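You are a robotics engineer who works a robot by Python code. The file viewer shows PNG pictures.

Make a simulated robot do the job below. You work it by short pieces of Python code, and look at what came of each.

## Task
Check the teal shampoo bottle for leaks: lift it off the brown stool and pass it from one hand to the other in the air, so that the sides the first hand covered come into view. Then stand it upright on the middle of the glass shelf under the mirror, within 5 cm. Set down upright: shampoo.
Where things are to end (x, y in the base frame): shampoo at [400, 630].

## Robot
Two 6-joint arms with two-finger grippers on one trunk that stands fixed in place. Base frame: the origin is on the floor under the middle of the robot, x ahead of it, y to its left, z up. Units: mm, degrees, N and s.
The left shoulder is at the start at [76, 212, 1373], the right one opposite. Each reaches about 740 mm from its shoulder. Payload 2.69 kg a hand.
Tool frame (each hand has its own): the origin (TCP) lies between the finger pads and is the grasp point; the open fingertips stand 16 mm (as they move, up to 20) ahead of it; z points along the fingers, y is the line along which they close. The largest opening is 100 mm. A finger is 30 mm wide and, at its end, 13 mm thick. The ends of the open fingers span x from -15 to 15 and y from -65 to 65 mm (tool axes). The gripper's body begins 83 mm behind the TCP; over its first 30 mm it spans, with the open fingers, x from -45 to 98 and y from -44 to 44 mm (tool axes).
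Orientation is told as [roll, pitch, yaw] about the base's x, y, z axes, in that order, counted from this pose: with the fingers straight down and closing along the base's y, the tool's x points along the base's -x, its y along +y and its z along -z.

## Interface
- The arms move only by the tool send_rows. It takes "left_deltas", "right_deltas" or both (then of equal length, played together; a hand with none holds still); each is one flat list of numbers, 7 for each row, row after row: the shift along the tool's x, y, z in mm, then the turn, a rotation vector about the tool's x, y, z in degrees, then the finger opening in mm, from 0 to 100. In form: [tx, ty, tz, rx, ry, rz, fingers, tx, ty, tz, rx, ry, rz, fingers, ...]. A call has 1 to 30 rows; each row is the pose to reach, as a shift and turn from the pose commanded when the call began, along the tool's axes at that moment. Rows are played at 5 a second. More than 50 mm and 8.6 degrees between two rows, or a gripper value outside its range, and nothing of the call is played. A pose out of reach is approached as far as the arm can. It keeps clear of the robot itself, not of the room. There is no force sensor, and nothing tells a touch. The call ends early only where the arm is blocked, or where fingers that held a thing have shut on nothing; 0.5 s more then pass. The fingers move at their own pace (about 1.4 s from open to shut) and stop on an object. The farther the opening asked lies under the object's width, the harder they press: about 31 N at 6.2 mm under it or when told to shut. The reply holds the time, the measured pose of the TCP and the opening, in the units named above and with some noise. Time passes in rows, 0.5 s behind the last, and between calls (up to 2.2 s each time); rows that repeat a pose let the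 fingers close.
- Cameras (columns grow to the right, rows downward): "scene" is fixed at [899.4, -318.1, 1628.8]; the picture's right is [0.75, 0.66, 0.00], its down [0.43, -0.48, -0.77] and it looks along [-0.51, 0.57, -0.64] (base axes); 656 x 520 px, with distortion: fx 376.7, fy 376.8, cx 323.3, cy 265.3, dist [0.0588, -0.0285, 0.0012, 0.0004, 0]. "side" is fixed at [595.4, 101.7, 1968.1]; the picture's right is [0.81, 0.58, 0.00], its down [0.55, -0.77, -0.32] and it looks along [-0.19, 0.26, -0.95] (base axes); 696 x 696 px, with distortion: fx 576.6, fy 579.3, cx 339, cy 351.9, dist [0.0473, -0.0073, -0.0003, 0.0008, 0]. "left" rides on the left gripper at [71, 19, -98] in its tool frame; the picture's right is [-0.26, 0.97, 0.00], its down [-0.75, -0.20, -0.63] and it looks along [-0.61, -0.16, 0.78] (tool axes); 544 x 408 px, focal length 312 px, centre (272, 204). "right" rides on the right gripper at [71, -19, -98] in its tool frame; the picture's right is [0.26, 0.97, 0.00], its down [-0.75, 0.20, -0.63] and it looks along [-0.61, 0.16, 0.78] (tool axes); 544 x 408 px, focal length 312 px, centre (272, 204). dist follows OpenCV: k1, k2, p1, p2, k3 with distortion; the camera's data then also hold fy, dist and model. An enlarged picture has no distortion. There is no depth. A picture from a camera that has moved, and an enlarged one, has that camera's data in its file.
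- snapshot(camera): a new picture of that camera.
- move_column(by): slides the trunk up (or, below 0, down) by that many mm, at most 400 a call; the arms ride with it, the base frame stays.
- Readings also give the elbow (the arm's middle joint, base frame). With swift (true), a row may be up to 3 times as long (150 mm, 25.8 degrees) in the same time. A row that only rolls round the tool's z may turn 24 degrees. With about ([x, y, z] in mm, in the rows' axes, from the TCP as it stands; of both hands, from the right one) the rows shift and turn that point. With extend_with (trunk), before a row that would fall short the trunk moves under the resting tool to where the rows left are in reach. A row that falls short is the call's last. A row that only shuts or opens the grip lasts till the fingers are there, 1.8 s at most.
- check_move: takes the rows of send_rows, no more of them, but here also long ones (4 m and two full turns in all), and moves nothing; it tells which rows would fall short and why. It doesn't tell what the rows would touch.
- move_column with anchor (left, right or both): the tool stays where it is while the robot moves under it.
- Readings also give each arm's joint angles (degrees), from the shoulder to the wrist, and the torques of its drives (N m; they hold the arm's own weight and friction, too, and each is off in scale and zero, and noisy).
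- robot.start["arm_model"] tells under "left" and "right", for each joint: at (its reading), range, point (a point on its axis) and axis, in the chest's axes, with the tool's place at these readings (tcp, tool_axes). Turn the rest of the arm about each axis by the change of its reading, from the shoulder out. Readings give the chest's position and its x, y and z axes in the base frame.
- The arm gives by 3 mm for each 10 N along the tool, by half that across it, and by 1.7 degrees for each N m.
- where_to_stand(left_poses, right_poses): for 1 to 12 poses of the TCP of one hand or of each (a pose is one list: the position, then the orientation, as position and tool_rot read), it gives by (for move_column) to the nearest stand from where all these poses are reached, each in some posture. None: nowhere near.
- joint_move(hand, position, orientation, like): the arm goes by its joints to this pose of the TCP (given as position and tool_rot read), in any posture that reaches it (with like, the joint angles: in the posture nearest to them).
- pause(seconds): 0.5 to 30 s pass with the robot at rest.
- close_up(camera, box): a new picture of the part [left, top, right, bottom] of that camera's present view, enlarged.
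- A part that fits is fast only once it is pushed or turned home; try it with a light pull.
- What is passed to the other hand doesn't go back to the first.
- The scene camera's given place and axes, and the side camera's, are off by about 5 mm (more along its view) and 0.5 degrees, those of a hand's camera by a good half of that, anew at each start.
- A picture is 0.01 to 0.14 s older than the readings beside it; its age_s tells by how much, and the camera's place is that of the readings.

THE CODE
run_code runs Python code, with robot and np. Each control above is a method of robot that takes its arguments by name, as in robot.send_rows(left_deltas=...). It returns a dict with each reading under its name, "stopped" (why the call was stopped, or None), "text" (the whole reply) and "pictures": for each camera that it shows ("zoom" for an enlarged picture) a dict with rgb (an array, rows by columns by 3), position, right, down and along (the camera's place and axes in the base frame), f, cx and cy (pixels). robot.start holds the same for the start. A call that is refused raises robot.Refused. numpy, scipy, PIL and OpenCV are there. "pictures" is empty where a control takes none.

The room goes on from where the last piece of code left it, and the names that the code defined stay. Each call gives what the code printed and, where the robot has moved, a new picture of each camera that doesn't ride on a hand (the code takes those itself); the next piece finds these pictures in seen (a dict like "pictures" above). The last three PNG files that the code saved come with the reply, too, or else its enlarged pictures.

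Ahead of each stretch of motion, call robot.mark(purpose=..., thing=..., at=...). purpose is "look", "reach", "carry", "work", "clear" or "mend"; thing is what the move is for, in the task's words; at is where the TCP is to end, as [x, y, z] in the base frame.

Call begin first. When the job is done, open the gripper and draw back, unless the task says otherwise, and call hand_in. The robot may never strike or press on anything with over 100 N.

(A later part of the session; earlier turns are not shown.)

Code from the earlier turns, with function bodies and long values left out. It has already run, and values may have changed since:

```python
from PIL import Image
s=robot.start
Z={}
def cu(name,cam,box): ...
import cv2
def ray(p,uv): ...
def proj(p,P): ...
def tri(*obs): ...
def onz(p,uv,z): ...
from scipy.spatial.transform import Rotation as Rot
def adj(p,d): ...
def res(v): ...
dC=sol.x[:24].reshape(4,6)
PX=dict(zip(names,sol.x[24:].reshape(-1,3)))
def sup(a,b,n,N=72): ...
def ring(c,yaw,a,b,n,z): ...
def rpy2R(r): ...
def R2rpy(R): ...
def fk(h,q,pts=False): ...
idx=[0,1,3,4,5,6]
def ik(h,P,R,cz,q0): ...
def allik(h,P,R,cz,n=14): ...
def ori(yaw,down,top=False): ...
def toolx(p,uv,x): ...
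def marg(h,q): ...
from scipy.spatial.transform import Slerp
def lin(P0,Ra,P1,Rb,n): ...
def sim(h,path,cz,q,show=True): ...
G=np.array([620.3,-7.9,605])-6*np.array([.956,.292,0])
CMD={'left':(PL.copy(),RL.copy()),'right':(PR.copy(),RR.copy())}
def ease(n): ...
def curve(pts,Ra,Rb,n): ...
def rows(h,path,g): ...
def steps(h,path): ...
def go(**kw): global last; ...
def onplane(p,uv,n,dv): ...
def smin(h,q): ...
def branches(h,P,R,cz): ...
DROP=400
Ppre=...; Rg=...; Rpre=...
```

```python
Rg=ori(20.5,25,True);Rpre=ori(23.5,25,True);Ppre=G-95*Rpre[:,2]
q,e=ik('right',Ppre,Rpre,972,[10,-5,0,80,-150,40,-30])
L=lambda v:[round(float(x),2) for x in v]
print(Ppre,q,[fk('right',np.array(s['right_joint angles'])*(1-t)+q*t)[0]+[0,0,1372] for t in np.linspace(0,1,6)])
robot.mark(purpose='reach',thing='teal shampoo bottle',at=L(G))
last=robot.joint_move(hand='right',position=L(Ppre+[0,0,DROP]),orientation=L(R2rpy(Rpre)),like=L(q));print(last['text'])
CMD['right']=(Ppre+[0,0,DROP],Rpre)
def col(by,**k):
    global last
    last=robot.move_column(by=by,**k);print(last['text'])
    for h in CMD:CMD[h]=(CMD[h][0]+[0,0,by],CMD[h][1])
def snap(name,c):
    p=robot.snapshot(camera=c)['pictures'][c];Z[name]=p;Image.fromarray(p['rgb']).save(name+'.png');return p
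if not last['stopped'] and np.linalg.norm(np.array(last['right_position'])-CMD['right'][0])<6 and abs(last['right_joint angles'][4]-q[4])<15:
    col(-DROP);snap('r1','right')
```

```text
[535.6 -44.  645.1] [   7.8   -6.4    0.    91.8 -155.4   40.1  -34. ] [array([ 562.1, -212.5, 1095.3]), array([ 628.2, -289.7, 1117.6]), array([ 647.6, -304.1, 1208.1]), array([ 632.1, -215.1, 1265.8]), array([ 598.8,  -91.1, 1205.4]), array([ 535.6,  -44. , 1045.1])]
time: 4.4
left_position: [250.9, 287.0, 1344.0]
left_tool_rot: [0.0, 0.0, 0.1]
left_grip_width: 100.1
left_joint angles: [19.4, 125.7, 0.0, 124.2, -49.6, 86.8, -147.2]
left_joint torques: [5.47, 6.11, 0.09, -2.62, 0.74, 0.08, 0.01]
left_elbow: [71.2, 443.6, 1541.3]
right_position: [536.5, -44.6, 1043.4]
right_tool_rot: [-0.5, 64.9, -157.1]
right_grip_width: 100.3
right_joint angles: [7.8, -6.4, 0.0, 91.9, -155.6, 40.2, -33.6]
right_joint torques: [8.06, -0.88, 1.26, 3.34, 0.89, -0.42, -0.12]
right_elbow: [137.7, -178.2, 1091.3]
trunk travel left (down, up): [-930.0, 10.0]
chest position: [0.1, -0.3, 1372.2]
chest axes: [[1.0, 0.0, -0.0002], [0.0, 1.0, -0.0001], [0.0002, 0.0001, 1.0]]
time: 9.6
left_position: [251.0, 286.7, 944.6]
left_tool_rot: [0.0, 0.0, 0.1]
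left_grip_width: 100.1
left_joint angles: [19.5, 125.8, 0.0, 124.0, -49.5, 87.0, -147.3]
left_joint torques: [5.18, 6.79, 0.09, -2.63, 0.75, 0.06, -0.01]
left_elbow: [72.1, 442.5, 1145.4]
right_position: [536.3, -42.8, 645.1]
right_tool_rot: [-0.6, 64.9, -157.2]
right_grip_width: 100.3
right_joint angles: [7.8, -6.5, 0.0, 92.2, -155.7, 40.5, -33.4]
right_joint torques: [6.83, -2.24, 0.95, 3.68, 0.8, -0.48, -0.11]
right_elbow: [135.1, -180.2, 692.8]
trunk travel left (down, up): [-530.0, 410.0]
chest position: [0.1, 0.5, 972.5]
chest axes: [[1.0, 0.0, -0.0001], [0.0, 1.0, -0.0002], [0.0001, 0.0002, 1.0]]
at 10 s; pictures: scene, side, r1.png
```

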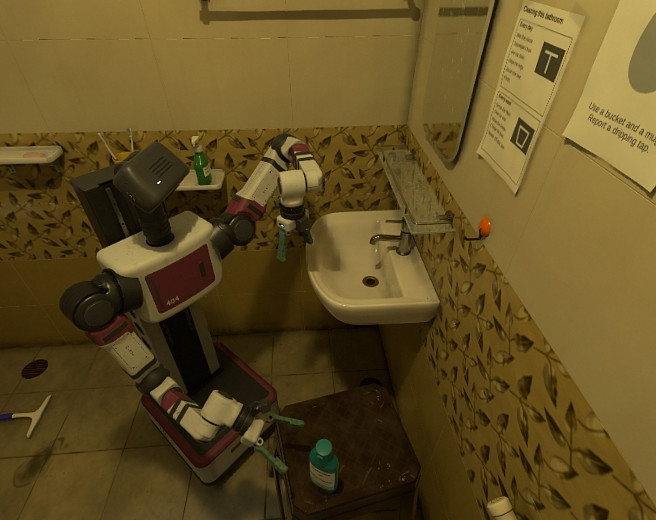

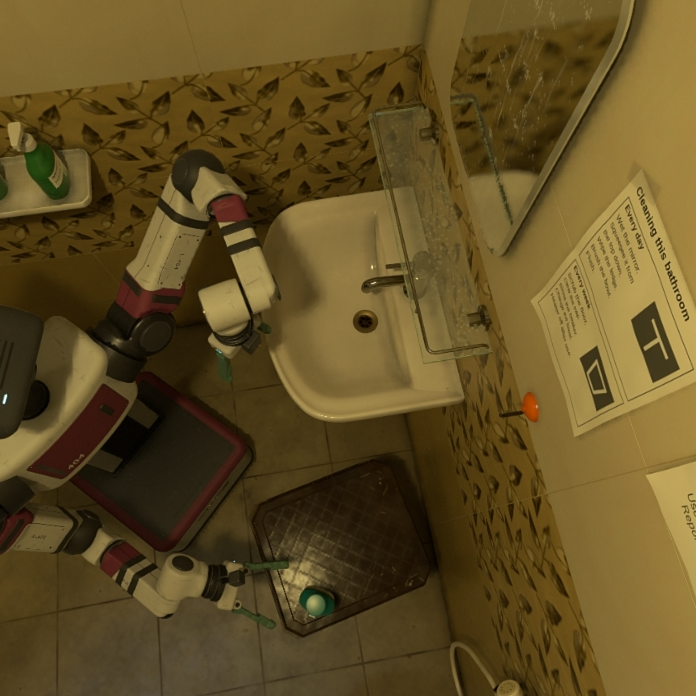

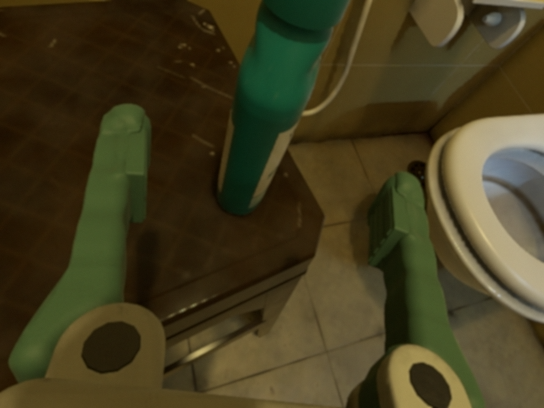

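```python
def overlay(p,c,yaw,z0,name,sc=2,Rb=None):
    im=cv2.resize(p['rgb'],None,fx=sc,fy=sc,interpolation=cv2.INTER_CUBIC)
    im=(255*(im/255.)**.7).astype(np.uint8)
    for a,b,nn,z,colr in [(36,21,2.7,1,(255,0,0)),(37,21.5,2.7,120,(255,255,0)),(20,20,2,202,(255,0,255)),(20,20,2,173,(255,255,255))]:
        cv2.polylines(im,[np.round((proj(p,ring(np.array(c),yaw,a,b,nn,z0+z))+.5)*sc-.5).astype(np.int32)],True,colr,1)
    Image.fromarray(im).save(name+'.png')
overlay(Z['r1'],PX['cap'],17.5,492,'ov')
cu('a_side','side',[215,535,355,675]);cu('a_scene','scene',[230,395,370,506])
print(robot.check_move(right_deltas=rows('right',curve([Ppre,G],Rpre,Rg,6),100))['text'])
Pm=np.array(last['right_position']);Rm=rpy2R(last['right_tool_rot'])
def toolpt(p,uv,x,Pm,Rm):
    o,d=ray(p,uv);o=Rm.T@(o-Pm);d=Rm.T@d;return o+d*(x-o[0])/d[0]
print('pivots',toolpt(Z['r1'],(111,347),13,Pm,Rm),toolpt(Z['r1'],(430,386),13,Pm,Rm))
print('stool corners',onz(Z['r1'],(324,216),490),onz(Z['r1'],(312,257),490),PX['c1'],PX['c2'])
```

```text
a_side {'position': array([ 595.4,  101.7, 1968.1]), 'right': array([0.8, 0.6, 0. ]), 'down': array([ 0.6, -0.8, -0.3]), 'along': array([-0.2,  0.3, -0.9]), 'f': 2882.9, 'cx': 616.4, 'cy': -898.6, 'age_s': 0.044} (696, 696, 3)
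a_scene {'position': array([ 899.4, -318.1, 1628.8]), 'right': array([0.7, 0.7, 0. ]), 'down': array([ 0.4, -0.5, -0.8]), 'along': array([-0.5,  0.6, -0.6]), 'f': 1781.3, 'cx': 437.0, 'cy': -600.3, 'age_s': 0.023} (521, 656, 3)
every row is in reach
pivots [ 13.  -33.7 -72.2] [ 13.   29.4 -72.2]
stool corners [635.  -87.4 490. ] [591.1 -95.5 490. ] [637.6 -91.7 490. ] [ 596.1 -101.2  485.1]
at 10 s; pictures: scene, side, ov.png, a_side.png, a_scene.png
```

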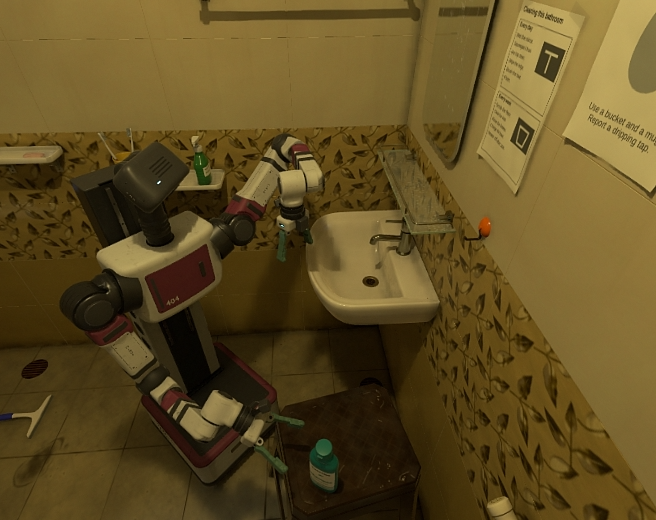

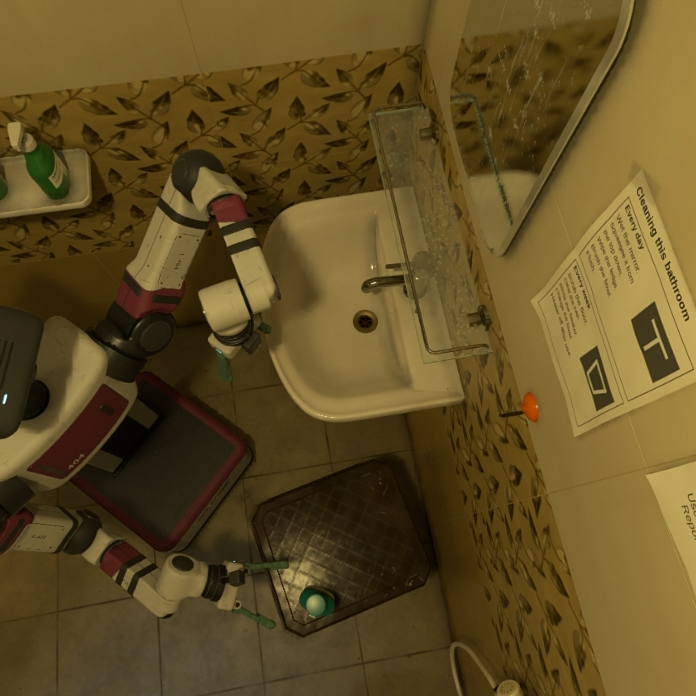

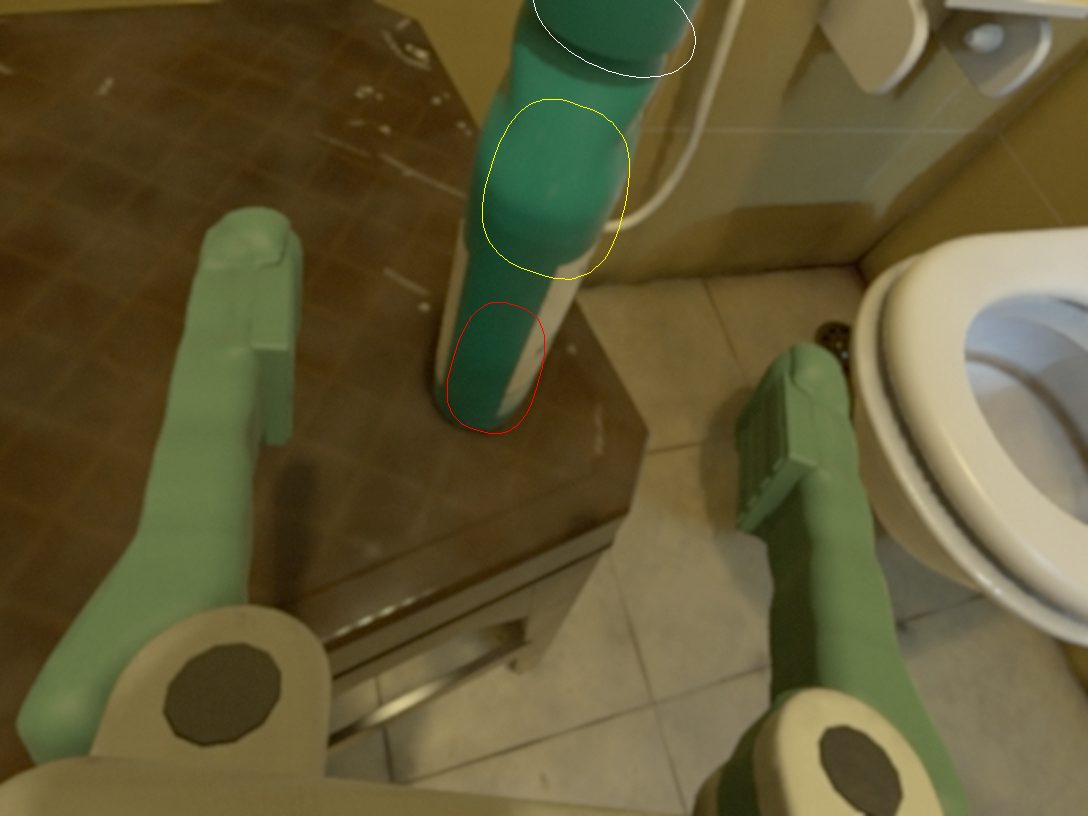

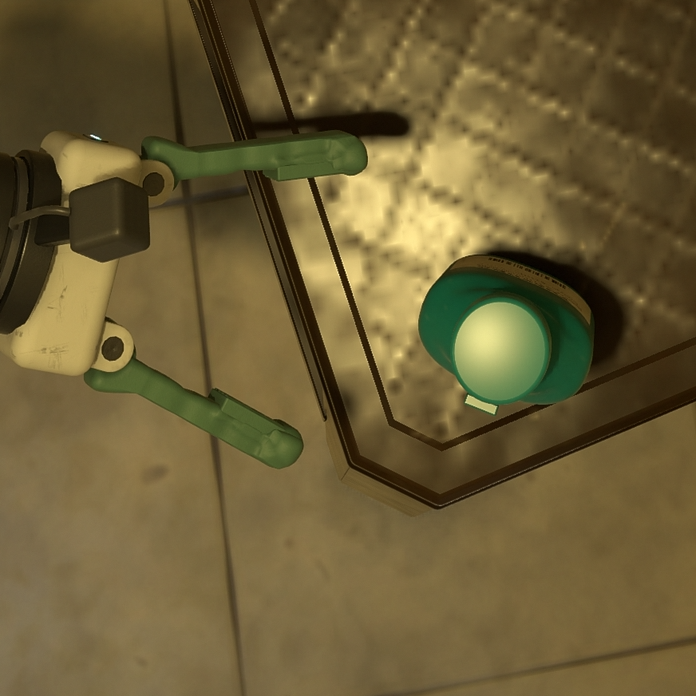

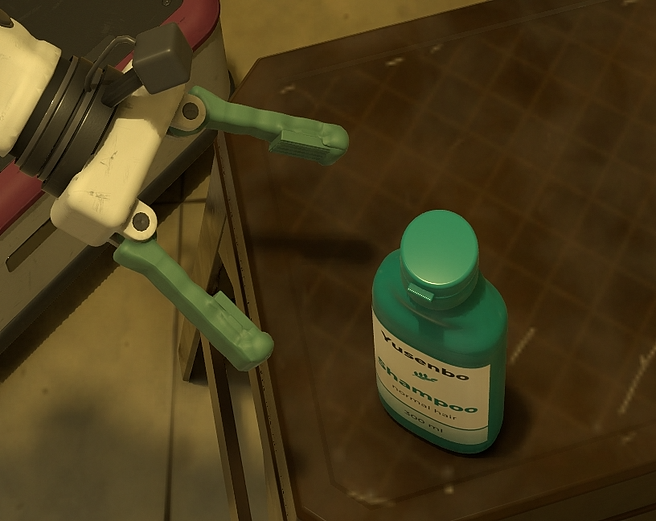

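```python
As,Ad=adj(Z['a_scene'],dC[0]),adj(Z['a_side'],dC[1])
pv=[tri((As,(190,111)),(Ad,(153.5,183))),tri((As,(141,221)),(Ad,(113,348)))]
print(pv,[Rm.T@(p[0]-Pm) for p in pv])
mod=[Pm+Rm@[13,-31.6,-73],Pm+Rm@[13,31.6,-73]]
off=np.mean(mod,0)-np.mean([p[0] for p in pv],0);print('offset',off,PX['cap']+off)
print(tri((As,(439,248)),(Ad,(501,349))))
overlay(Z['r1'],PX['cap']+[-1.5,5,0],17.5,494,'ov')
```

```text
[(array([465.6, -40.6, 689.2]), [0.2, 0.2]), (array([491.6, -99.4, 690.1]), [0.1, 0.1])] [array([ 12.6, -30.2, -76.6]), array([ 13.9,  34. , -76.6])]
offset [ 2.1  3.  -1.8] [622.4  -4.9 692.3]
(array([620.3,  -7.7, 694.1]), [0.3, 0.3])
at 10 s; pictures: ov.png
```

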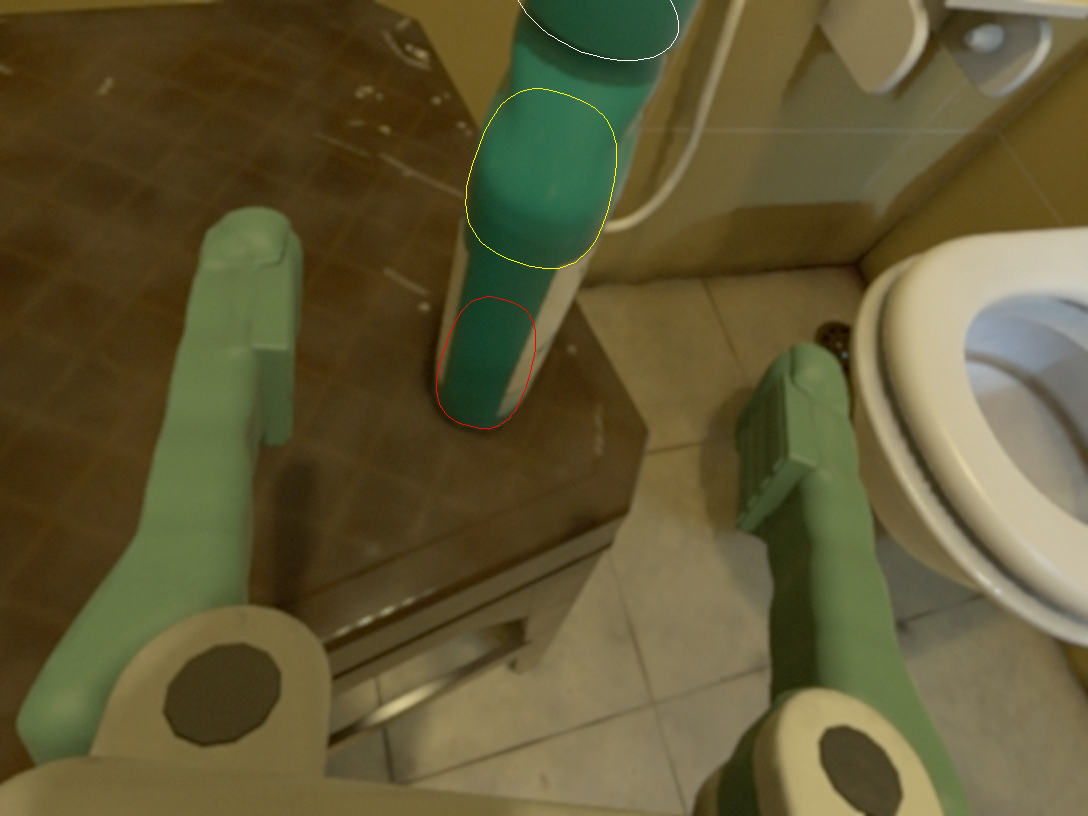

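```python
G=np.array([615.3,-6.8,606.])
CMD['right']=(Pm,Slerp([0,1],Rot.from_matrix([Rm,Rpre]))(.5).as_matrix())
path=curve([Pm,G],CMD['right'][1],Rg,6)
sim('right',path,972.5,last['right_joint angles'])
chk=robot.check_move(right_deltas=rows('right',path,100))['text'];print(chk)
if 'every row' in chk:
    robot.mark(purpose='reach',thing='teal shampoo bottle',at=L(G))
    go(right=(path+[path[-1]],[100,96,90,84,78,70,30]))
    snap('r2','right');cu('a_side','side',[235,535,375,675]);cu('a_scene','scene',[250,400,390,511])
```

```text
[544.7 -39.  640.9] [   9.6   -6.7   88.5 -156.1   38.1  -33.4] 0.0 elbow [ 143.9 -176.4  695. ]
   [558.8 -32.5 633.9] [  12.5   -6.7   83.1 -156.8   34.9  -32.6] 0.0 elbow [ 157.9 -174.8  699.1]
   [575.8 -24.8 625.5] [  16.4   -6.7   76.1 -157.4   30.8  -31.6] 0.0 elbow [ 175.6 -173.1  705.2]
   [592.8 -17.1 617.2] [  20.6   -6.6   68.3 -157.7   26.2  -30.6] 0.0 elbow [ 194.7 -171.2  713.3]
   [606.9 -10.6 610.2] [  24.5   -6.4   60.8 -157.3   21.9  -30. ] 0.0 elbow [ 211.9 -169.3  721.9]
   [615.3  -6.8 606. ] [  27.1   -6.3   55.8 -156.6   18.9  -30.1] 0.0 elbow [ 223.  -167.9  728.2]
every row is in reach
time: 12.3
left_position: [251.1, 286.7, 944.1]
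left_tool_rot: [0.0, 0.0, 0.1]
left_grip_width: 100.1
left_joint angles: [19.5, 125.6, 0.0, 124.1, -49.7, 87.0, -147.2]
left_joint torques: [5.12, 6.34, 0.08, -2.63, 0.75, 0.08, 0.01]
left_elbow: [72.1, 443.5, 1143.8]
right_position: [615.1, -7.7, 606.2]
right_tool_rot: [0.1, 65.3, -159.1]
right_grip_width: 43.6
right_joint angles: [26.7, -6.2, 0.0, 56.2, -155.3, 18.9, -31.5]
right_joint torques: [10.22, -1.03, 1.82, 3.8, 0.76, -0.4, -0.2]
right_elbow: [221.8, -171.4, 725.6]
right joints allow a turn about the tool's z of: [200.0, -140.0]
trunk travel left (down, up): [-530.0, 410.0]
chest position: [0.1, 0.4, 972.9]
chest axes: [[1.0, -0.0001, -0.0001], [0.0001, 1.0, -0.0001], [0.0001, 0.0001, 1.0]]
a_side {'position': array([ 595.4,  101.7, 1968.1]), 'right': array([0.8, 0.6, 0. ]), 'down': array([ 0.6, -0.8, -0.3]), 'along': array([-0.2,  0.3, -0.9]), 'f': 2881.2, 'cx': 517.2, 'cy': -898.0, 'age_s': 0.034} (696, 696, 3)
a_scene {'position': array([ 899.4, -318.1, 1628.8]), 'right': array([0.7, 0.7, 0. ]), 'down': array([ 0.4, -0.5, -0.8]), 'along': array([-0.5,  0.6, -0.6]), 'f': 1782.4, 'cx': 343.5, 'cy': -624.0, 'age_s': 0.045} (521, 656, 3)
at 12 s; pictures: scene, side, r2.png, a_side.png, a_scene.png
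```

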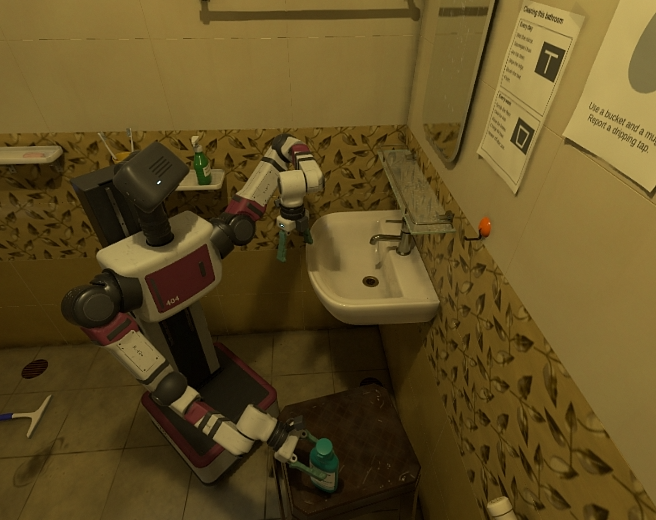

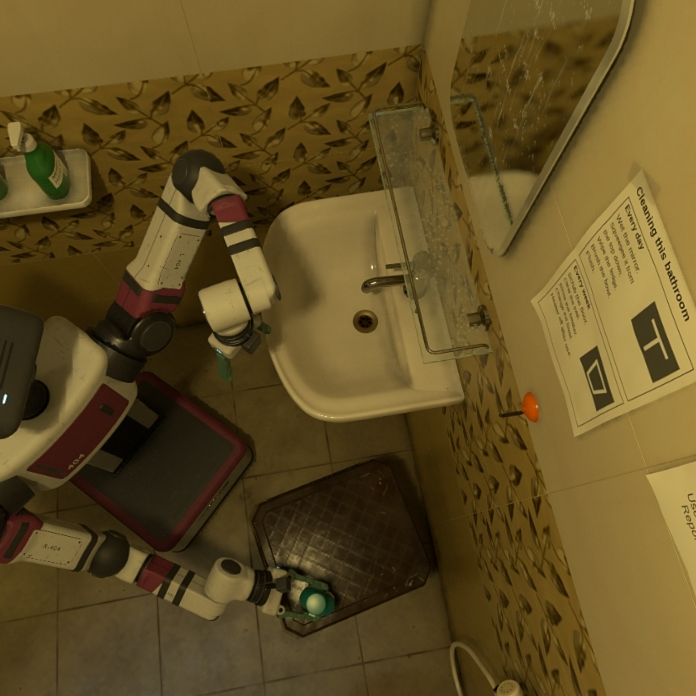

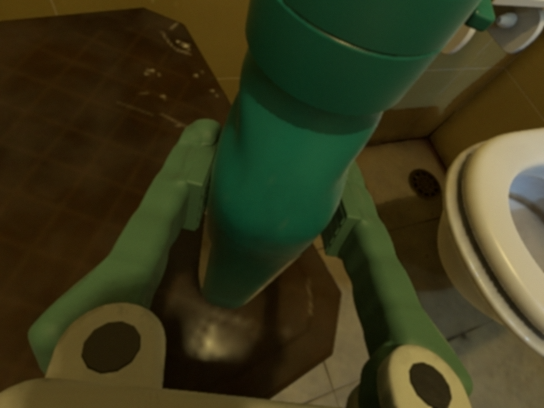

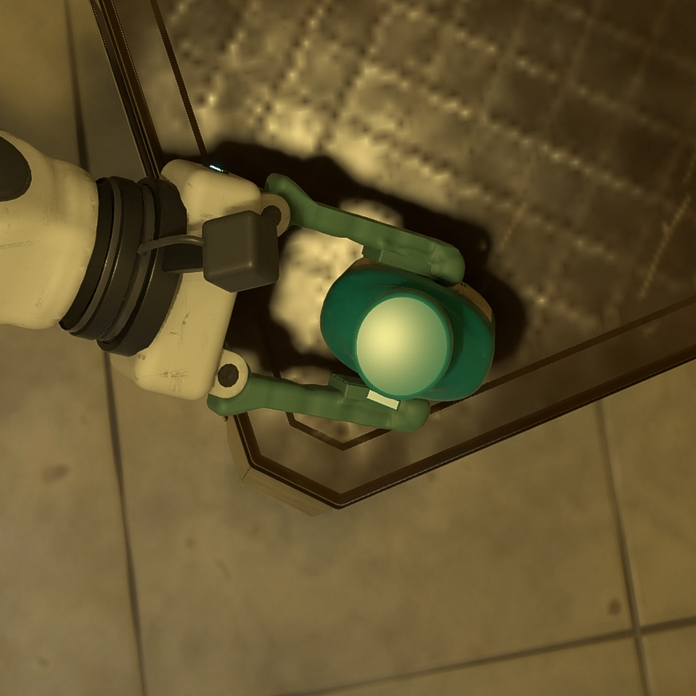

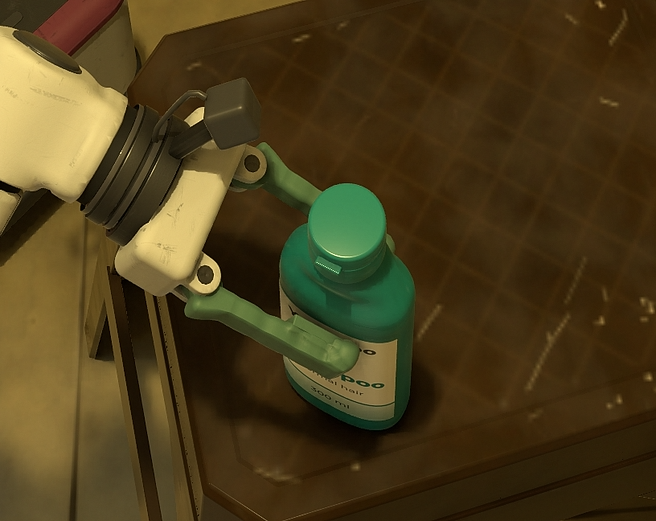

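```python
Pg_m=np.array(last['right_position']);Rg_m=rpy2R(last['right_tool_rot'])
robot.mark(purpose='carry',thing='teal shampoo bottle',at=[596,31,1122])
col(400)
snap('r3','right')
H=np.array([600,35,1072.]);psi=42;RLh=ori(psi-90,12)
PLpre=H-105*RLh[:,2]
qlp,e=ik('left',PLpre,RLh,1372,[10,5,0,100,60,-55,-50]);print(PLpre,qlp,e)
nW=np.array([.705,.709,0]);tW=np.array([-.709,.705,0])
for t in np.linspace(0,1,11):
    T,R,P=fk('left',np.array(last['left_joint angles'])*(1-t)+qlp*t,True);T=T+[0,0,1372]
    print(round(t,1),T,round(T@nW),'elbow',P[3]+[0,0,1372],round(P[3]@tW))
cu('a_scene','scene',[220,300,440,475]);cu('a_side','side',[216,496,416,696])
```

```text
time: 17.8
left_position: [252.3, 286.8, 1343.0]
left_tool_rot: [0.0, 0.0, 0.1]
left_grip_width: 100.1
left_joint angles: [19.3, 125.8, 0.0, 124.2, -49.7, 86.7, -147.3]
left_joint torques: [4.6, 6.82, 0.08, -2.81, 0.82, 0.0, -0.03]
left_elbow: [74.5, 445.1, 1542.4]
right_position: [615.4, -8.6, 1004.5]
right_tool_rot: [0.3, 65.1, -159.0]
right_grip_width: 43.6
right_joint angles: [26.6, -6.2, 0.0, 56.1, -155.3, 18.9, -31.6]
right_joint torques: [11.96, -1.17, 1.41, 5.44, 0.82, -0.8, -0.05]
right_elbow: [223.2, -169.5, 1129.1]
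trunk travel left (down, up): [-930.0, 10.0]
chest position: [1.5, 0.4, 1373.1]
chest axes: [[1.0, 0.0, -0.0008], [0.0, 1.0, -0.0003], [0.0008, 0.0003, 1.0]]
[ 531.3  111.3 1093.8] [ 10.4   7.2   0.  106.7  60.7 -56.5 -46.5] 1.1386746675207574e-12
0.0 [ 250.9  286.6 1344.2] 380 elbow [  71.7  443.9 1545.2] 262
0.1 [ 282.9  217.4 1360.9] 354 elbow [  91.2  472.7 1496.4] 269
0.2 [ 317.7  177.  1411. ] 349 elbow [ 109.5  490.3 1442.2] 268
0.3 [ 360.8  179.4 1469.1] 382 elbow [ 125.6  496.2 1384.9] 261
0.4 [ 413.9  221.1 1505.3] 449 elbow [ 139.1  489.9 1326.9] 247
0.5 [ 472.8  281.7 1497. ] 533 elbow [ 149.4  471.8 1270.7] 227
0.6 [ 528.6  332.2 1437.7] 608 elbow [ 156.3  442.6 1219. ] 201
0.7 [ 569.7  345.8 1339.9] 647 elbow [ 159.7  403.5 1173.8] 171
0.8 [ 586.3  308.4 1230.3] 632 elbow [ 159.8  356.2 1137.3] 138
0.9 [ 573.1  223.6 1140.3] 563 elbow [ 157.   302.7 1111. ] 102
1.0 [ 531.3  111.3 1093.8] 453 elbow [ 151.7  245.2 1096.2] 65
a_scene {'position': array([ 899.4, -318.1, 1628.8]), 'right': array([0.7, 0.7, 0. ]), 'down': array([ 0.4, -0.5, -0.8]), 'along': array([-0.5,  0.6, -0.6]), 'f': 1129.7, 'cx': 308.2, 'cy': -100.3, 'age_s': 0.02} (521, 656, 3)
a_side {'position': array([ 595.4,  101.7, 1968.1]), 'right': array([0.8, 0.6, 0. ]), 'down': array([ 0.6, -0.8, -0.3]), 'along': array([-0.2,  0.3, -0.9]), 'f': 2014.6, 'cx': 427.9, 'cy': -491.3, 'age_s': 0.042} (696, 696, 3)
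at 18 s; pictures: scene, side, r3.png, a_scene.png, a_side.png
```

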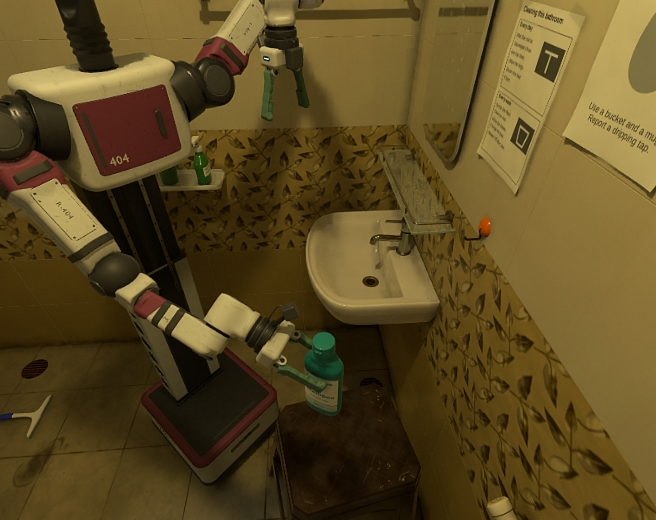

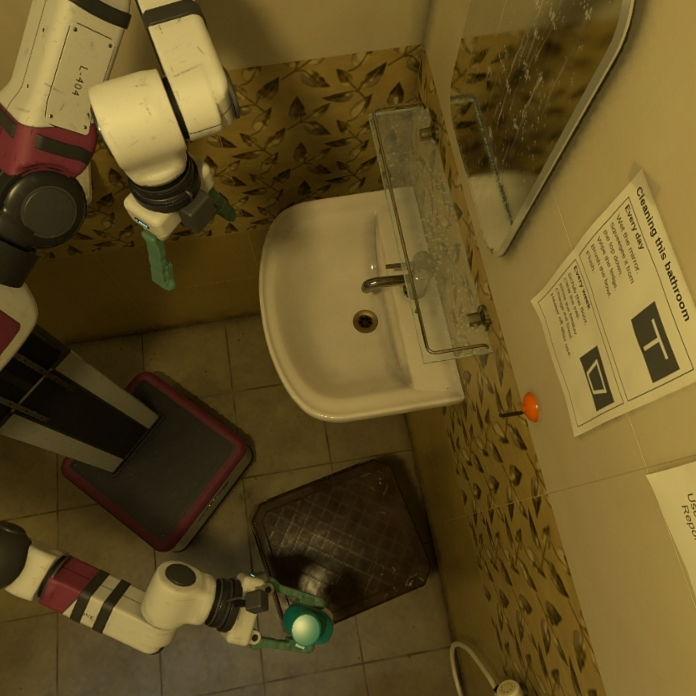

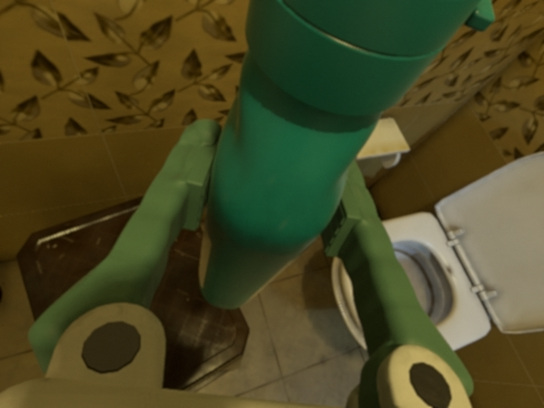

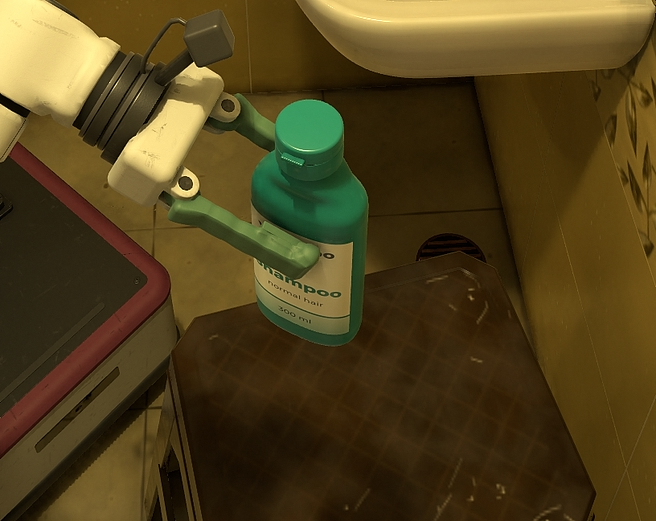

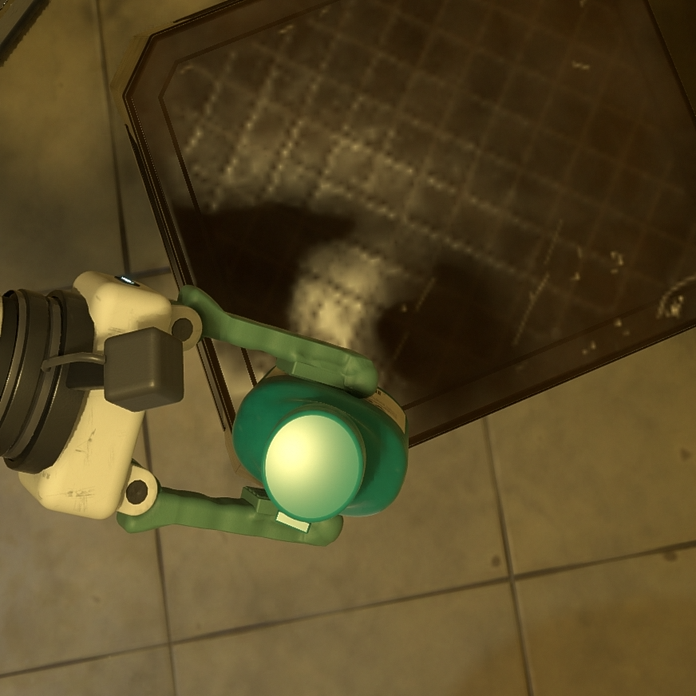

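```python
Pm=np.array(last['right_position']);Rm=rpy2R(last['right_tool_rot'])
As,Ad=adj(Z['a_scene'],dC[0]),adj(Z['a_side'],dC[1])
pv=[tri((As,(228,105)),(Ad,(182,328))),tri((As,(186,184)),(Ad,(137,491)))]
mod=[Pm+Rm@[13,-31.6,-74],Pm+Rm@[13,31.6,-74]]
off=np.mean(mod,0)-np.mean([p[0] for p in pv],0);cap=tri((As,(309,126)),(Ad,(313,465)));print(pv,'offset',off,'cap',cap,cap[0]+off-Pm)
PLpre=H-125*RLh[:,2]
qlp,e=ik('left',PLpre,RLh,1373,[10,5,0,100,60,-55,-50]);print(PLpre,qlp,e)
robot.mark(purpose='reach',thing='teal shampoo bottle',at=L(H))
try:
    last=robot.joint_move(hand='left',position=L(PLpre),orientation=L(R2rpy(RLh)),like=L(qlp));print(last['text'])
    CMD['left']=(PLpre,RLh)
except robot.Refused as ex:print('refused',ex)
```

```text
[(array([ 544.8,   -0.6, 1049.8]), [0.2, 0.2]), (array([ 567.9,  -60.8, 1048.9]), [0.3, 0.3])] offset [ 1.3  0.4 -1.9] cap (array([ 619.7,   -5.3, 1095.2]), [0.0, 0.0]) [ 5.6  3.7 88.8]
[ 518.2  125.9 1098. ] [  7.9  10.1   0.  110.1  62.9 -56.4 -45.2] 5.9007920524612035e-12
time: 22.8
left_position: [519.3, 125.8, 1098.6]
left_tool_rot: [-0.7, -77.9, -47.3]
left_grip_width: 100.1
left_joint angles: [8.0, 10.1, 0.0, 110.6, 62.5, -56.7, -44.5]
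left_joint torques: [10.37, 1.89, 0.04, 4.98, 0.08, 0.67, 0.07]
left_elbow: [138.6, 260.5, 1095.1]
right_position: [615.6, -8.9, 1004.9]
right_tool_rot: [0.2, 65.1, -159.1]
right_grip_width: 43.6
right_joint angles: [26.6, -6.2, 0.0, 56.3, -155.5, 19.1, -31.4]
right_joint torques: [11.92, -1.63, 1.6, 5.46, 1.04, -0.82, -0.13]
right_elbow: [223.2, -169.5, 1129.1]
trunk travel left (down, up): [-930.0, 10.0]
chest position: [1.6, -0.0, 1372.9]
chest axes: [[1.0, 0.0, -0.0008], [0.0, 1.0, 0.0], [0.0008, 0.0, 1.0]]
at 23 s; pictures: scene, side
```

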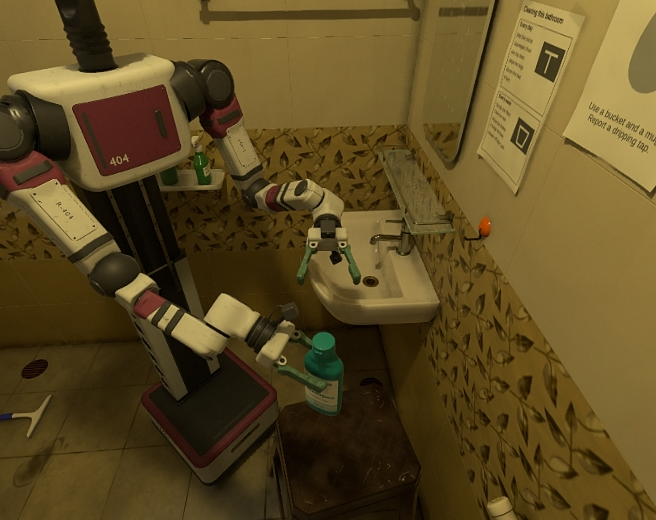

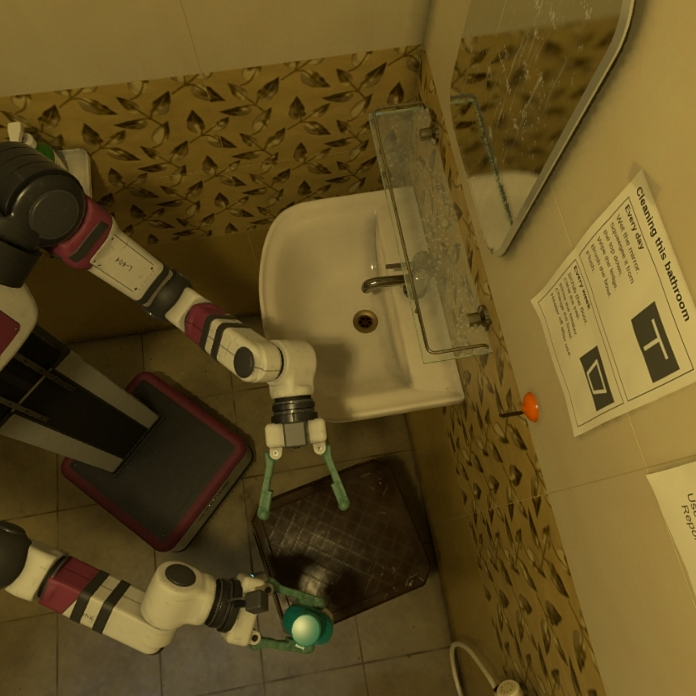

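```python
Rz=lambda a:Rot.from_euler('z',a,degrees=True).as_matrix()
RRh=ori(44,25,True);PRh=H-Rz(23.5)@[5.5,3,0]+[0,0,55.5]
path=curve([CMD['right'][0],PRh],CMD['right'][1],RRh,7);print(steps('right',path))
sim('right',path,1373,last['right_joint angles'])
chk=robot.check_move(right_deltas=rows('right',path,30))['text'];print(chk)
if 'every row' in chk:
    robot.mark(purpose='carry',thing='teal shampoo bottle',at=L(PRh))
    go(right=(path,30));print(PRh)
    snap('l1','left');cu('a_scene','scene',[230,220,410,363]);cu('a_side','side',[200,450,400,650])
```

```text
(np.float64(24.183109824219994), np.float64(4.4259475218658855))
   [ 613.7   -3.6 1016.4] [  26.7   -6.2   58.3 -154.2   21.9  -33. ] 0.0 elbow [ 221.6 -168.7 1127.8]
   [ 610.9    1.6 1033.8] [  26.5   -5.9   62.3 -151.3   27.2  -36.1] 0.0 elbow [ 221.1 -170.3 1127.2]
   [ 607.5    8.2 1055.3] [  27.    -5.3   66.5 -148.6   33.5  -38.6] 0.0 elbow [ 223.5 -172.8 1128.2]
   [ 603.9   15.1 1078.2] [  28.2   -4.5   70.  -145.9   39.8  -40.3] 0.0 elbow [ 229.1 -175.9 1131.1]
   [ 600.5   21.6 1099.7] [  29.8   -3.6   72.3 -143.4   45.3  -41.5] 0.0 elbow [ 236.8 -179.  1135.5]
   [ 597.8   26.9 1117.1] [  31.5   -2.8   73.7 -141.3   49.5  -42.2] 0.0 elbow [ 244.4 -181.4 1140.2]
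   [ 596.2   30.1 1127.5] [  32.7   -2.3   74.3 -139.9   51.9  -42.6] 0.0 elbow [ 249.5 -182.9 1143.7]
every row is in reach
time: 24.5
left_position: [519.3, 126.1, 1098.3]
left_tool_rot: [-0.7, -77.9, -47.3]
left_grip_width: 100.1
left_joint angles: [7.9, 10.1, 0.0, 110.6, 62.5, -56.7, -44.5]
left_joint torques: [11.09, 1.11, 0.08, 4.87, 0.15, 0.71, 0.02]
left_elbow: [138.6, 260.5, 1095.1]
right_position: [597.0, 29.0, 1128.1]
right_tool_rot: [0.2, 65.0, -135.9]
right_grip_width: 43.6
right_joint angles: [32.3, -2.1, 0.0, 75.3, -140.0, 52.5, -42.2]
right_joint torques: [12.55, -0.62, 1.06, 4.73, 1.46, -0.7, -0.17]
right_elbow: [246.6, -183.7, 1140.0]
right joints allow a turn about the tool's z of: [210.0, -130.0]
trunk travel left (down, up): [-930.0, 10.0]
chest position: [1.6, 0.2, 1372.9]
chest axes: [[1.0, 0.0, -0.0009], [0.0, 1.0, -0.0002], [0.0009, 0.0002, 1.0]]
[ 596.2   30.1 1127.5]
a_scene {'position': array([ 899.4, -318.1, 1628.8]), 'right': array([0.7, 0.7, 0. ]), 'down': array([ 0.4, -0.5, -0.8]), 'along': array([-0.5,  0.6, -0.6]), 'f': 1377.0, 'cx': 340.0, 'cy': 165.3, 'age_s': 0.034} (521, 656, 3)
a_side {'position': array([ 595.4,  101.7, 1968.1]), 'right': array([0.8, 0.6, 0. ]), 'down': array([ 0.6, -0.8, -0.3]), 'along': array([-0.2,  0.3, -0.9]), 'f': 2012.2, 'cx': 483.4, 'cy': -333.7, 'age_s': 0.022} (696, 696, 3)
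at 25 s; pictures: scene, side, l1.png, a_scene.png, a_side.png
```

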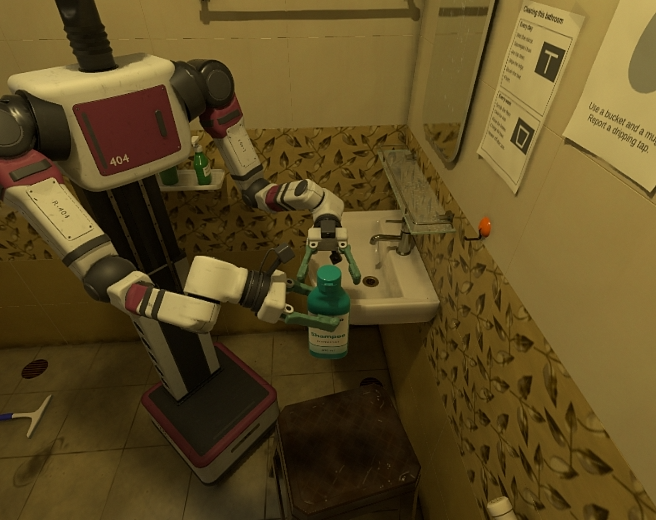

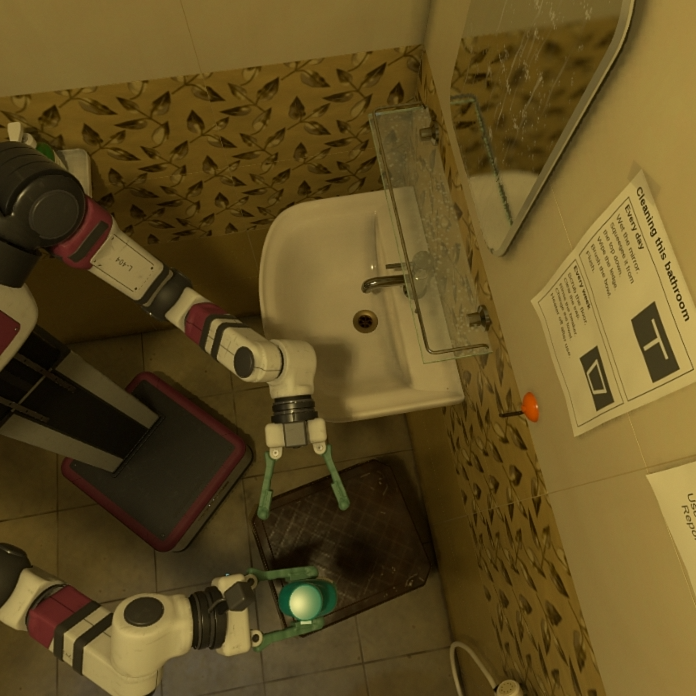

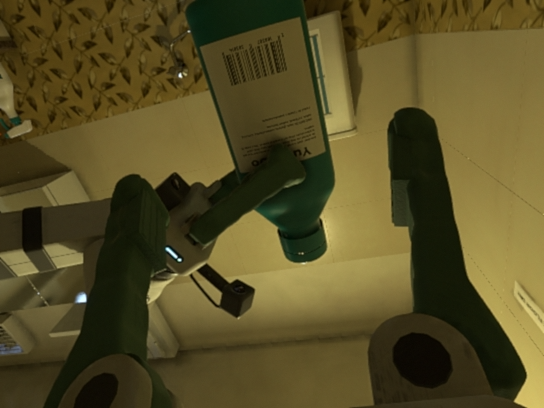

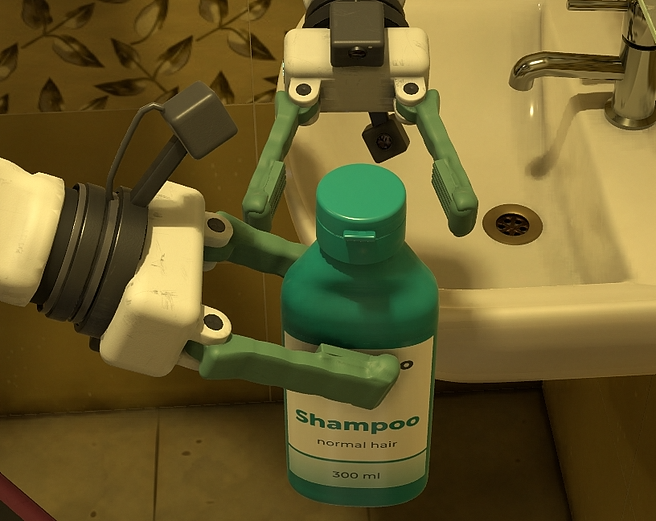

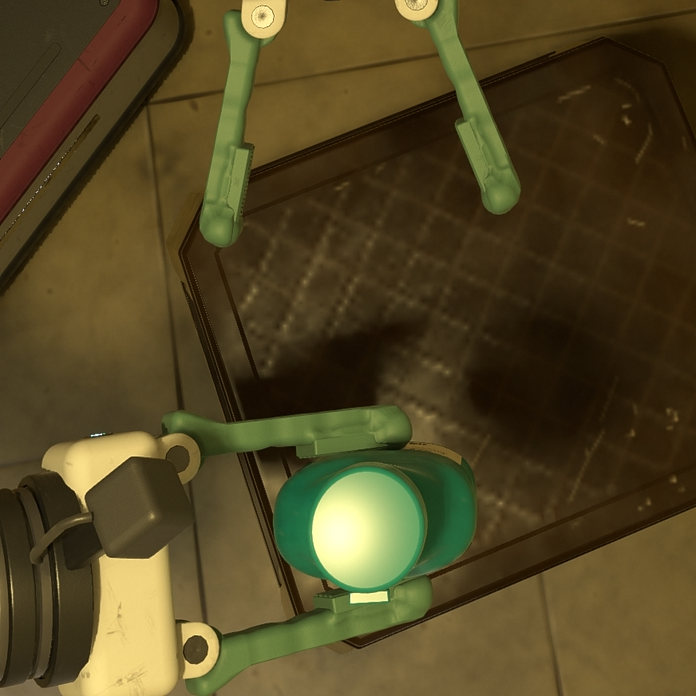

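```python
Pm=np.array(last['right_position']);Rm=rpy2R(last['right_tool_rot']);Plm=np.array(last['left_position']);Rlm=rpy2R(last['left_tool_rot'])
As,Ad=adj(Z['a_scene'],dC[0]),adj(Z['a_side'],dC[1])
pvR=[tri((As,(216,226)),(Ad,(177,458))),tri((As,(213,322)),(Ad,(196,649)))]
pvL=[tri((As,(303,90)),(Ad,(263,16))),tri((As,(411,89)),(Ad,(416,1)))]
print(pvR,[Rm.T@(p[0]-Pm) for p in pvR]);print(pvL,[Rlm.T@(p[0]-Plm) for p in pvL])
cap=tri((As,(361,193)),(Ad,(366,529)));print('cap',cap)
print('tab',tri((As,(343,232)),(Ad,(350,603))),tri((As,(376,232)),(Ad,(388,601))))
ims=[]
for p in [As,Ad,Z['l1']]:
    overlay(p,cap[0],41.5,cap[0][2]-202,'tmp',sc=1 if p is not Z['l1'] else 2);ims.append(np.array(Image.open('tmp.png')))
W=np.zeros((696,656+696,3),np.uint8);W[:521,:656]=ims[0];W[:,656:]=ims[1];Image.fromarray(W).save('ov.png')
```

```text
[(array([ 527.9,    7.3, 1171.9]), [0.3, 0.3]), (array([ 572.7,  -38.7, 1172.7]), [0.1, 0.1])] [array([ 12.3, -32.3, -77.3]), array([ 13.2,  32. , -77.2])]
[(array([ 446.9,  157. , 1128.2]), [0.0, 0.0]), (array([ 495.3,  199. , 1129. ]), [0.4, 0.4])] [array([-14.2, -33.2, -76. ]), array([-15.4,  30.9, -75.1])]
cap (array([ 598.6,   32.6, 1217.7]), [0.3, 0.3])
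tab (array([ 607.8,   10.4, 1215.1]), [0.0, 0.0]) (array([ 618.5,   18.9, 1215.7]), [0.7, 0.7])
at 25 s; pictures: tmp.png, ov.png
```

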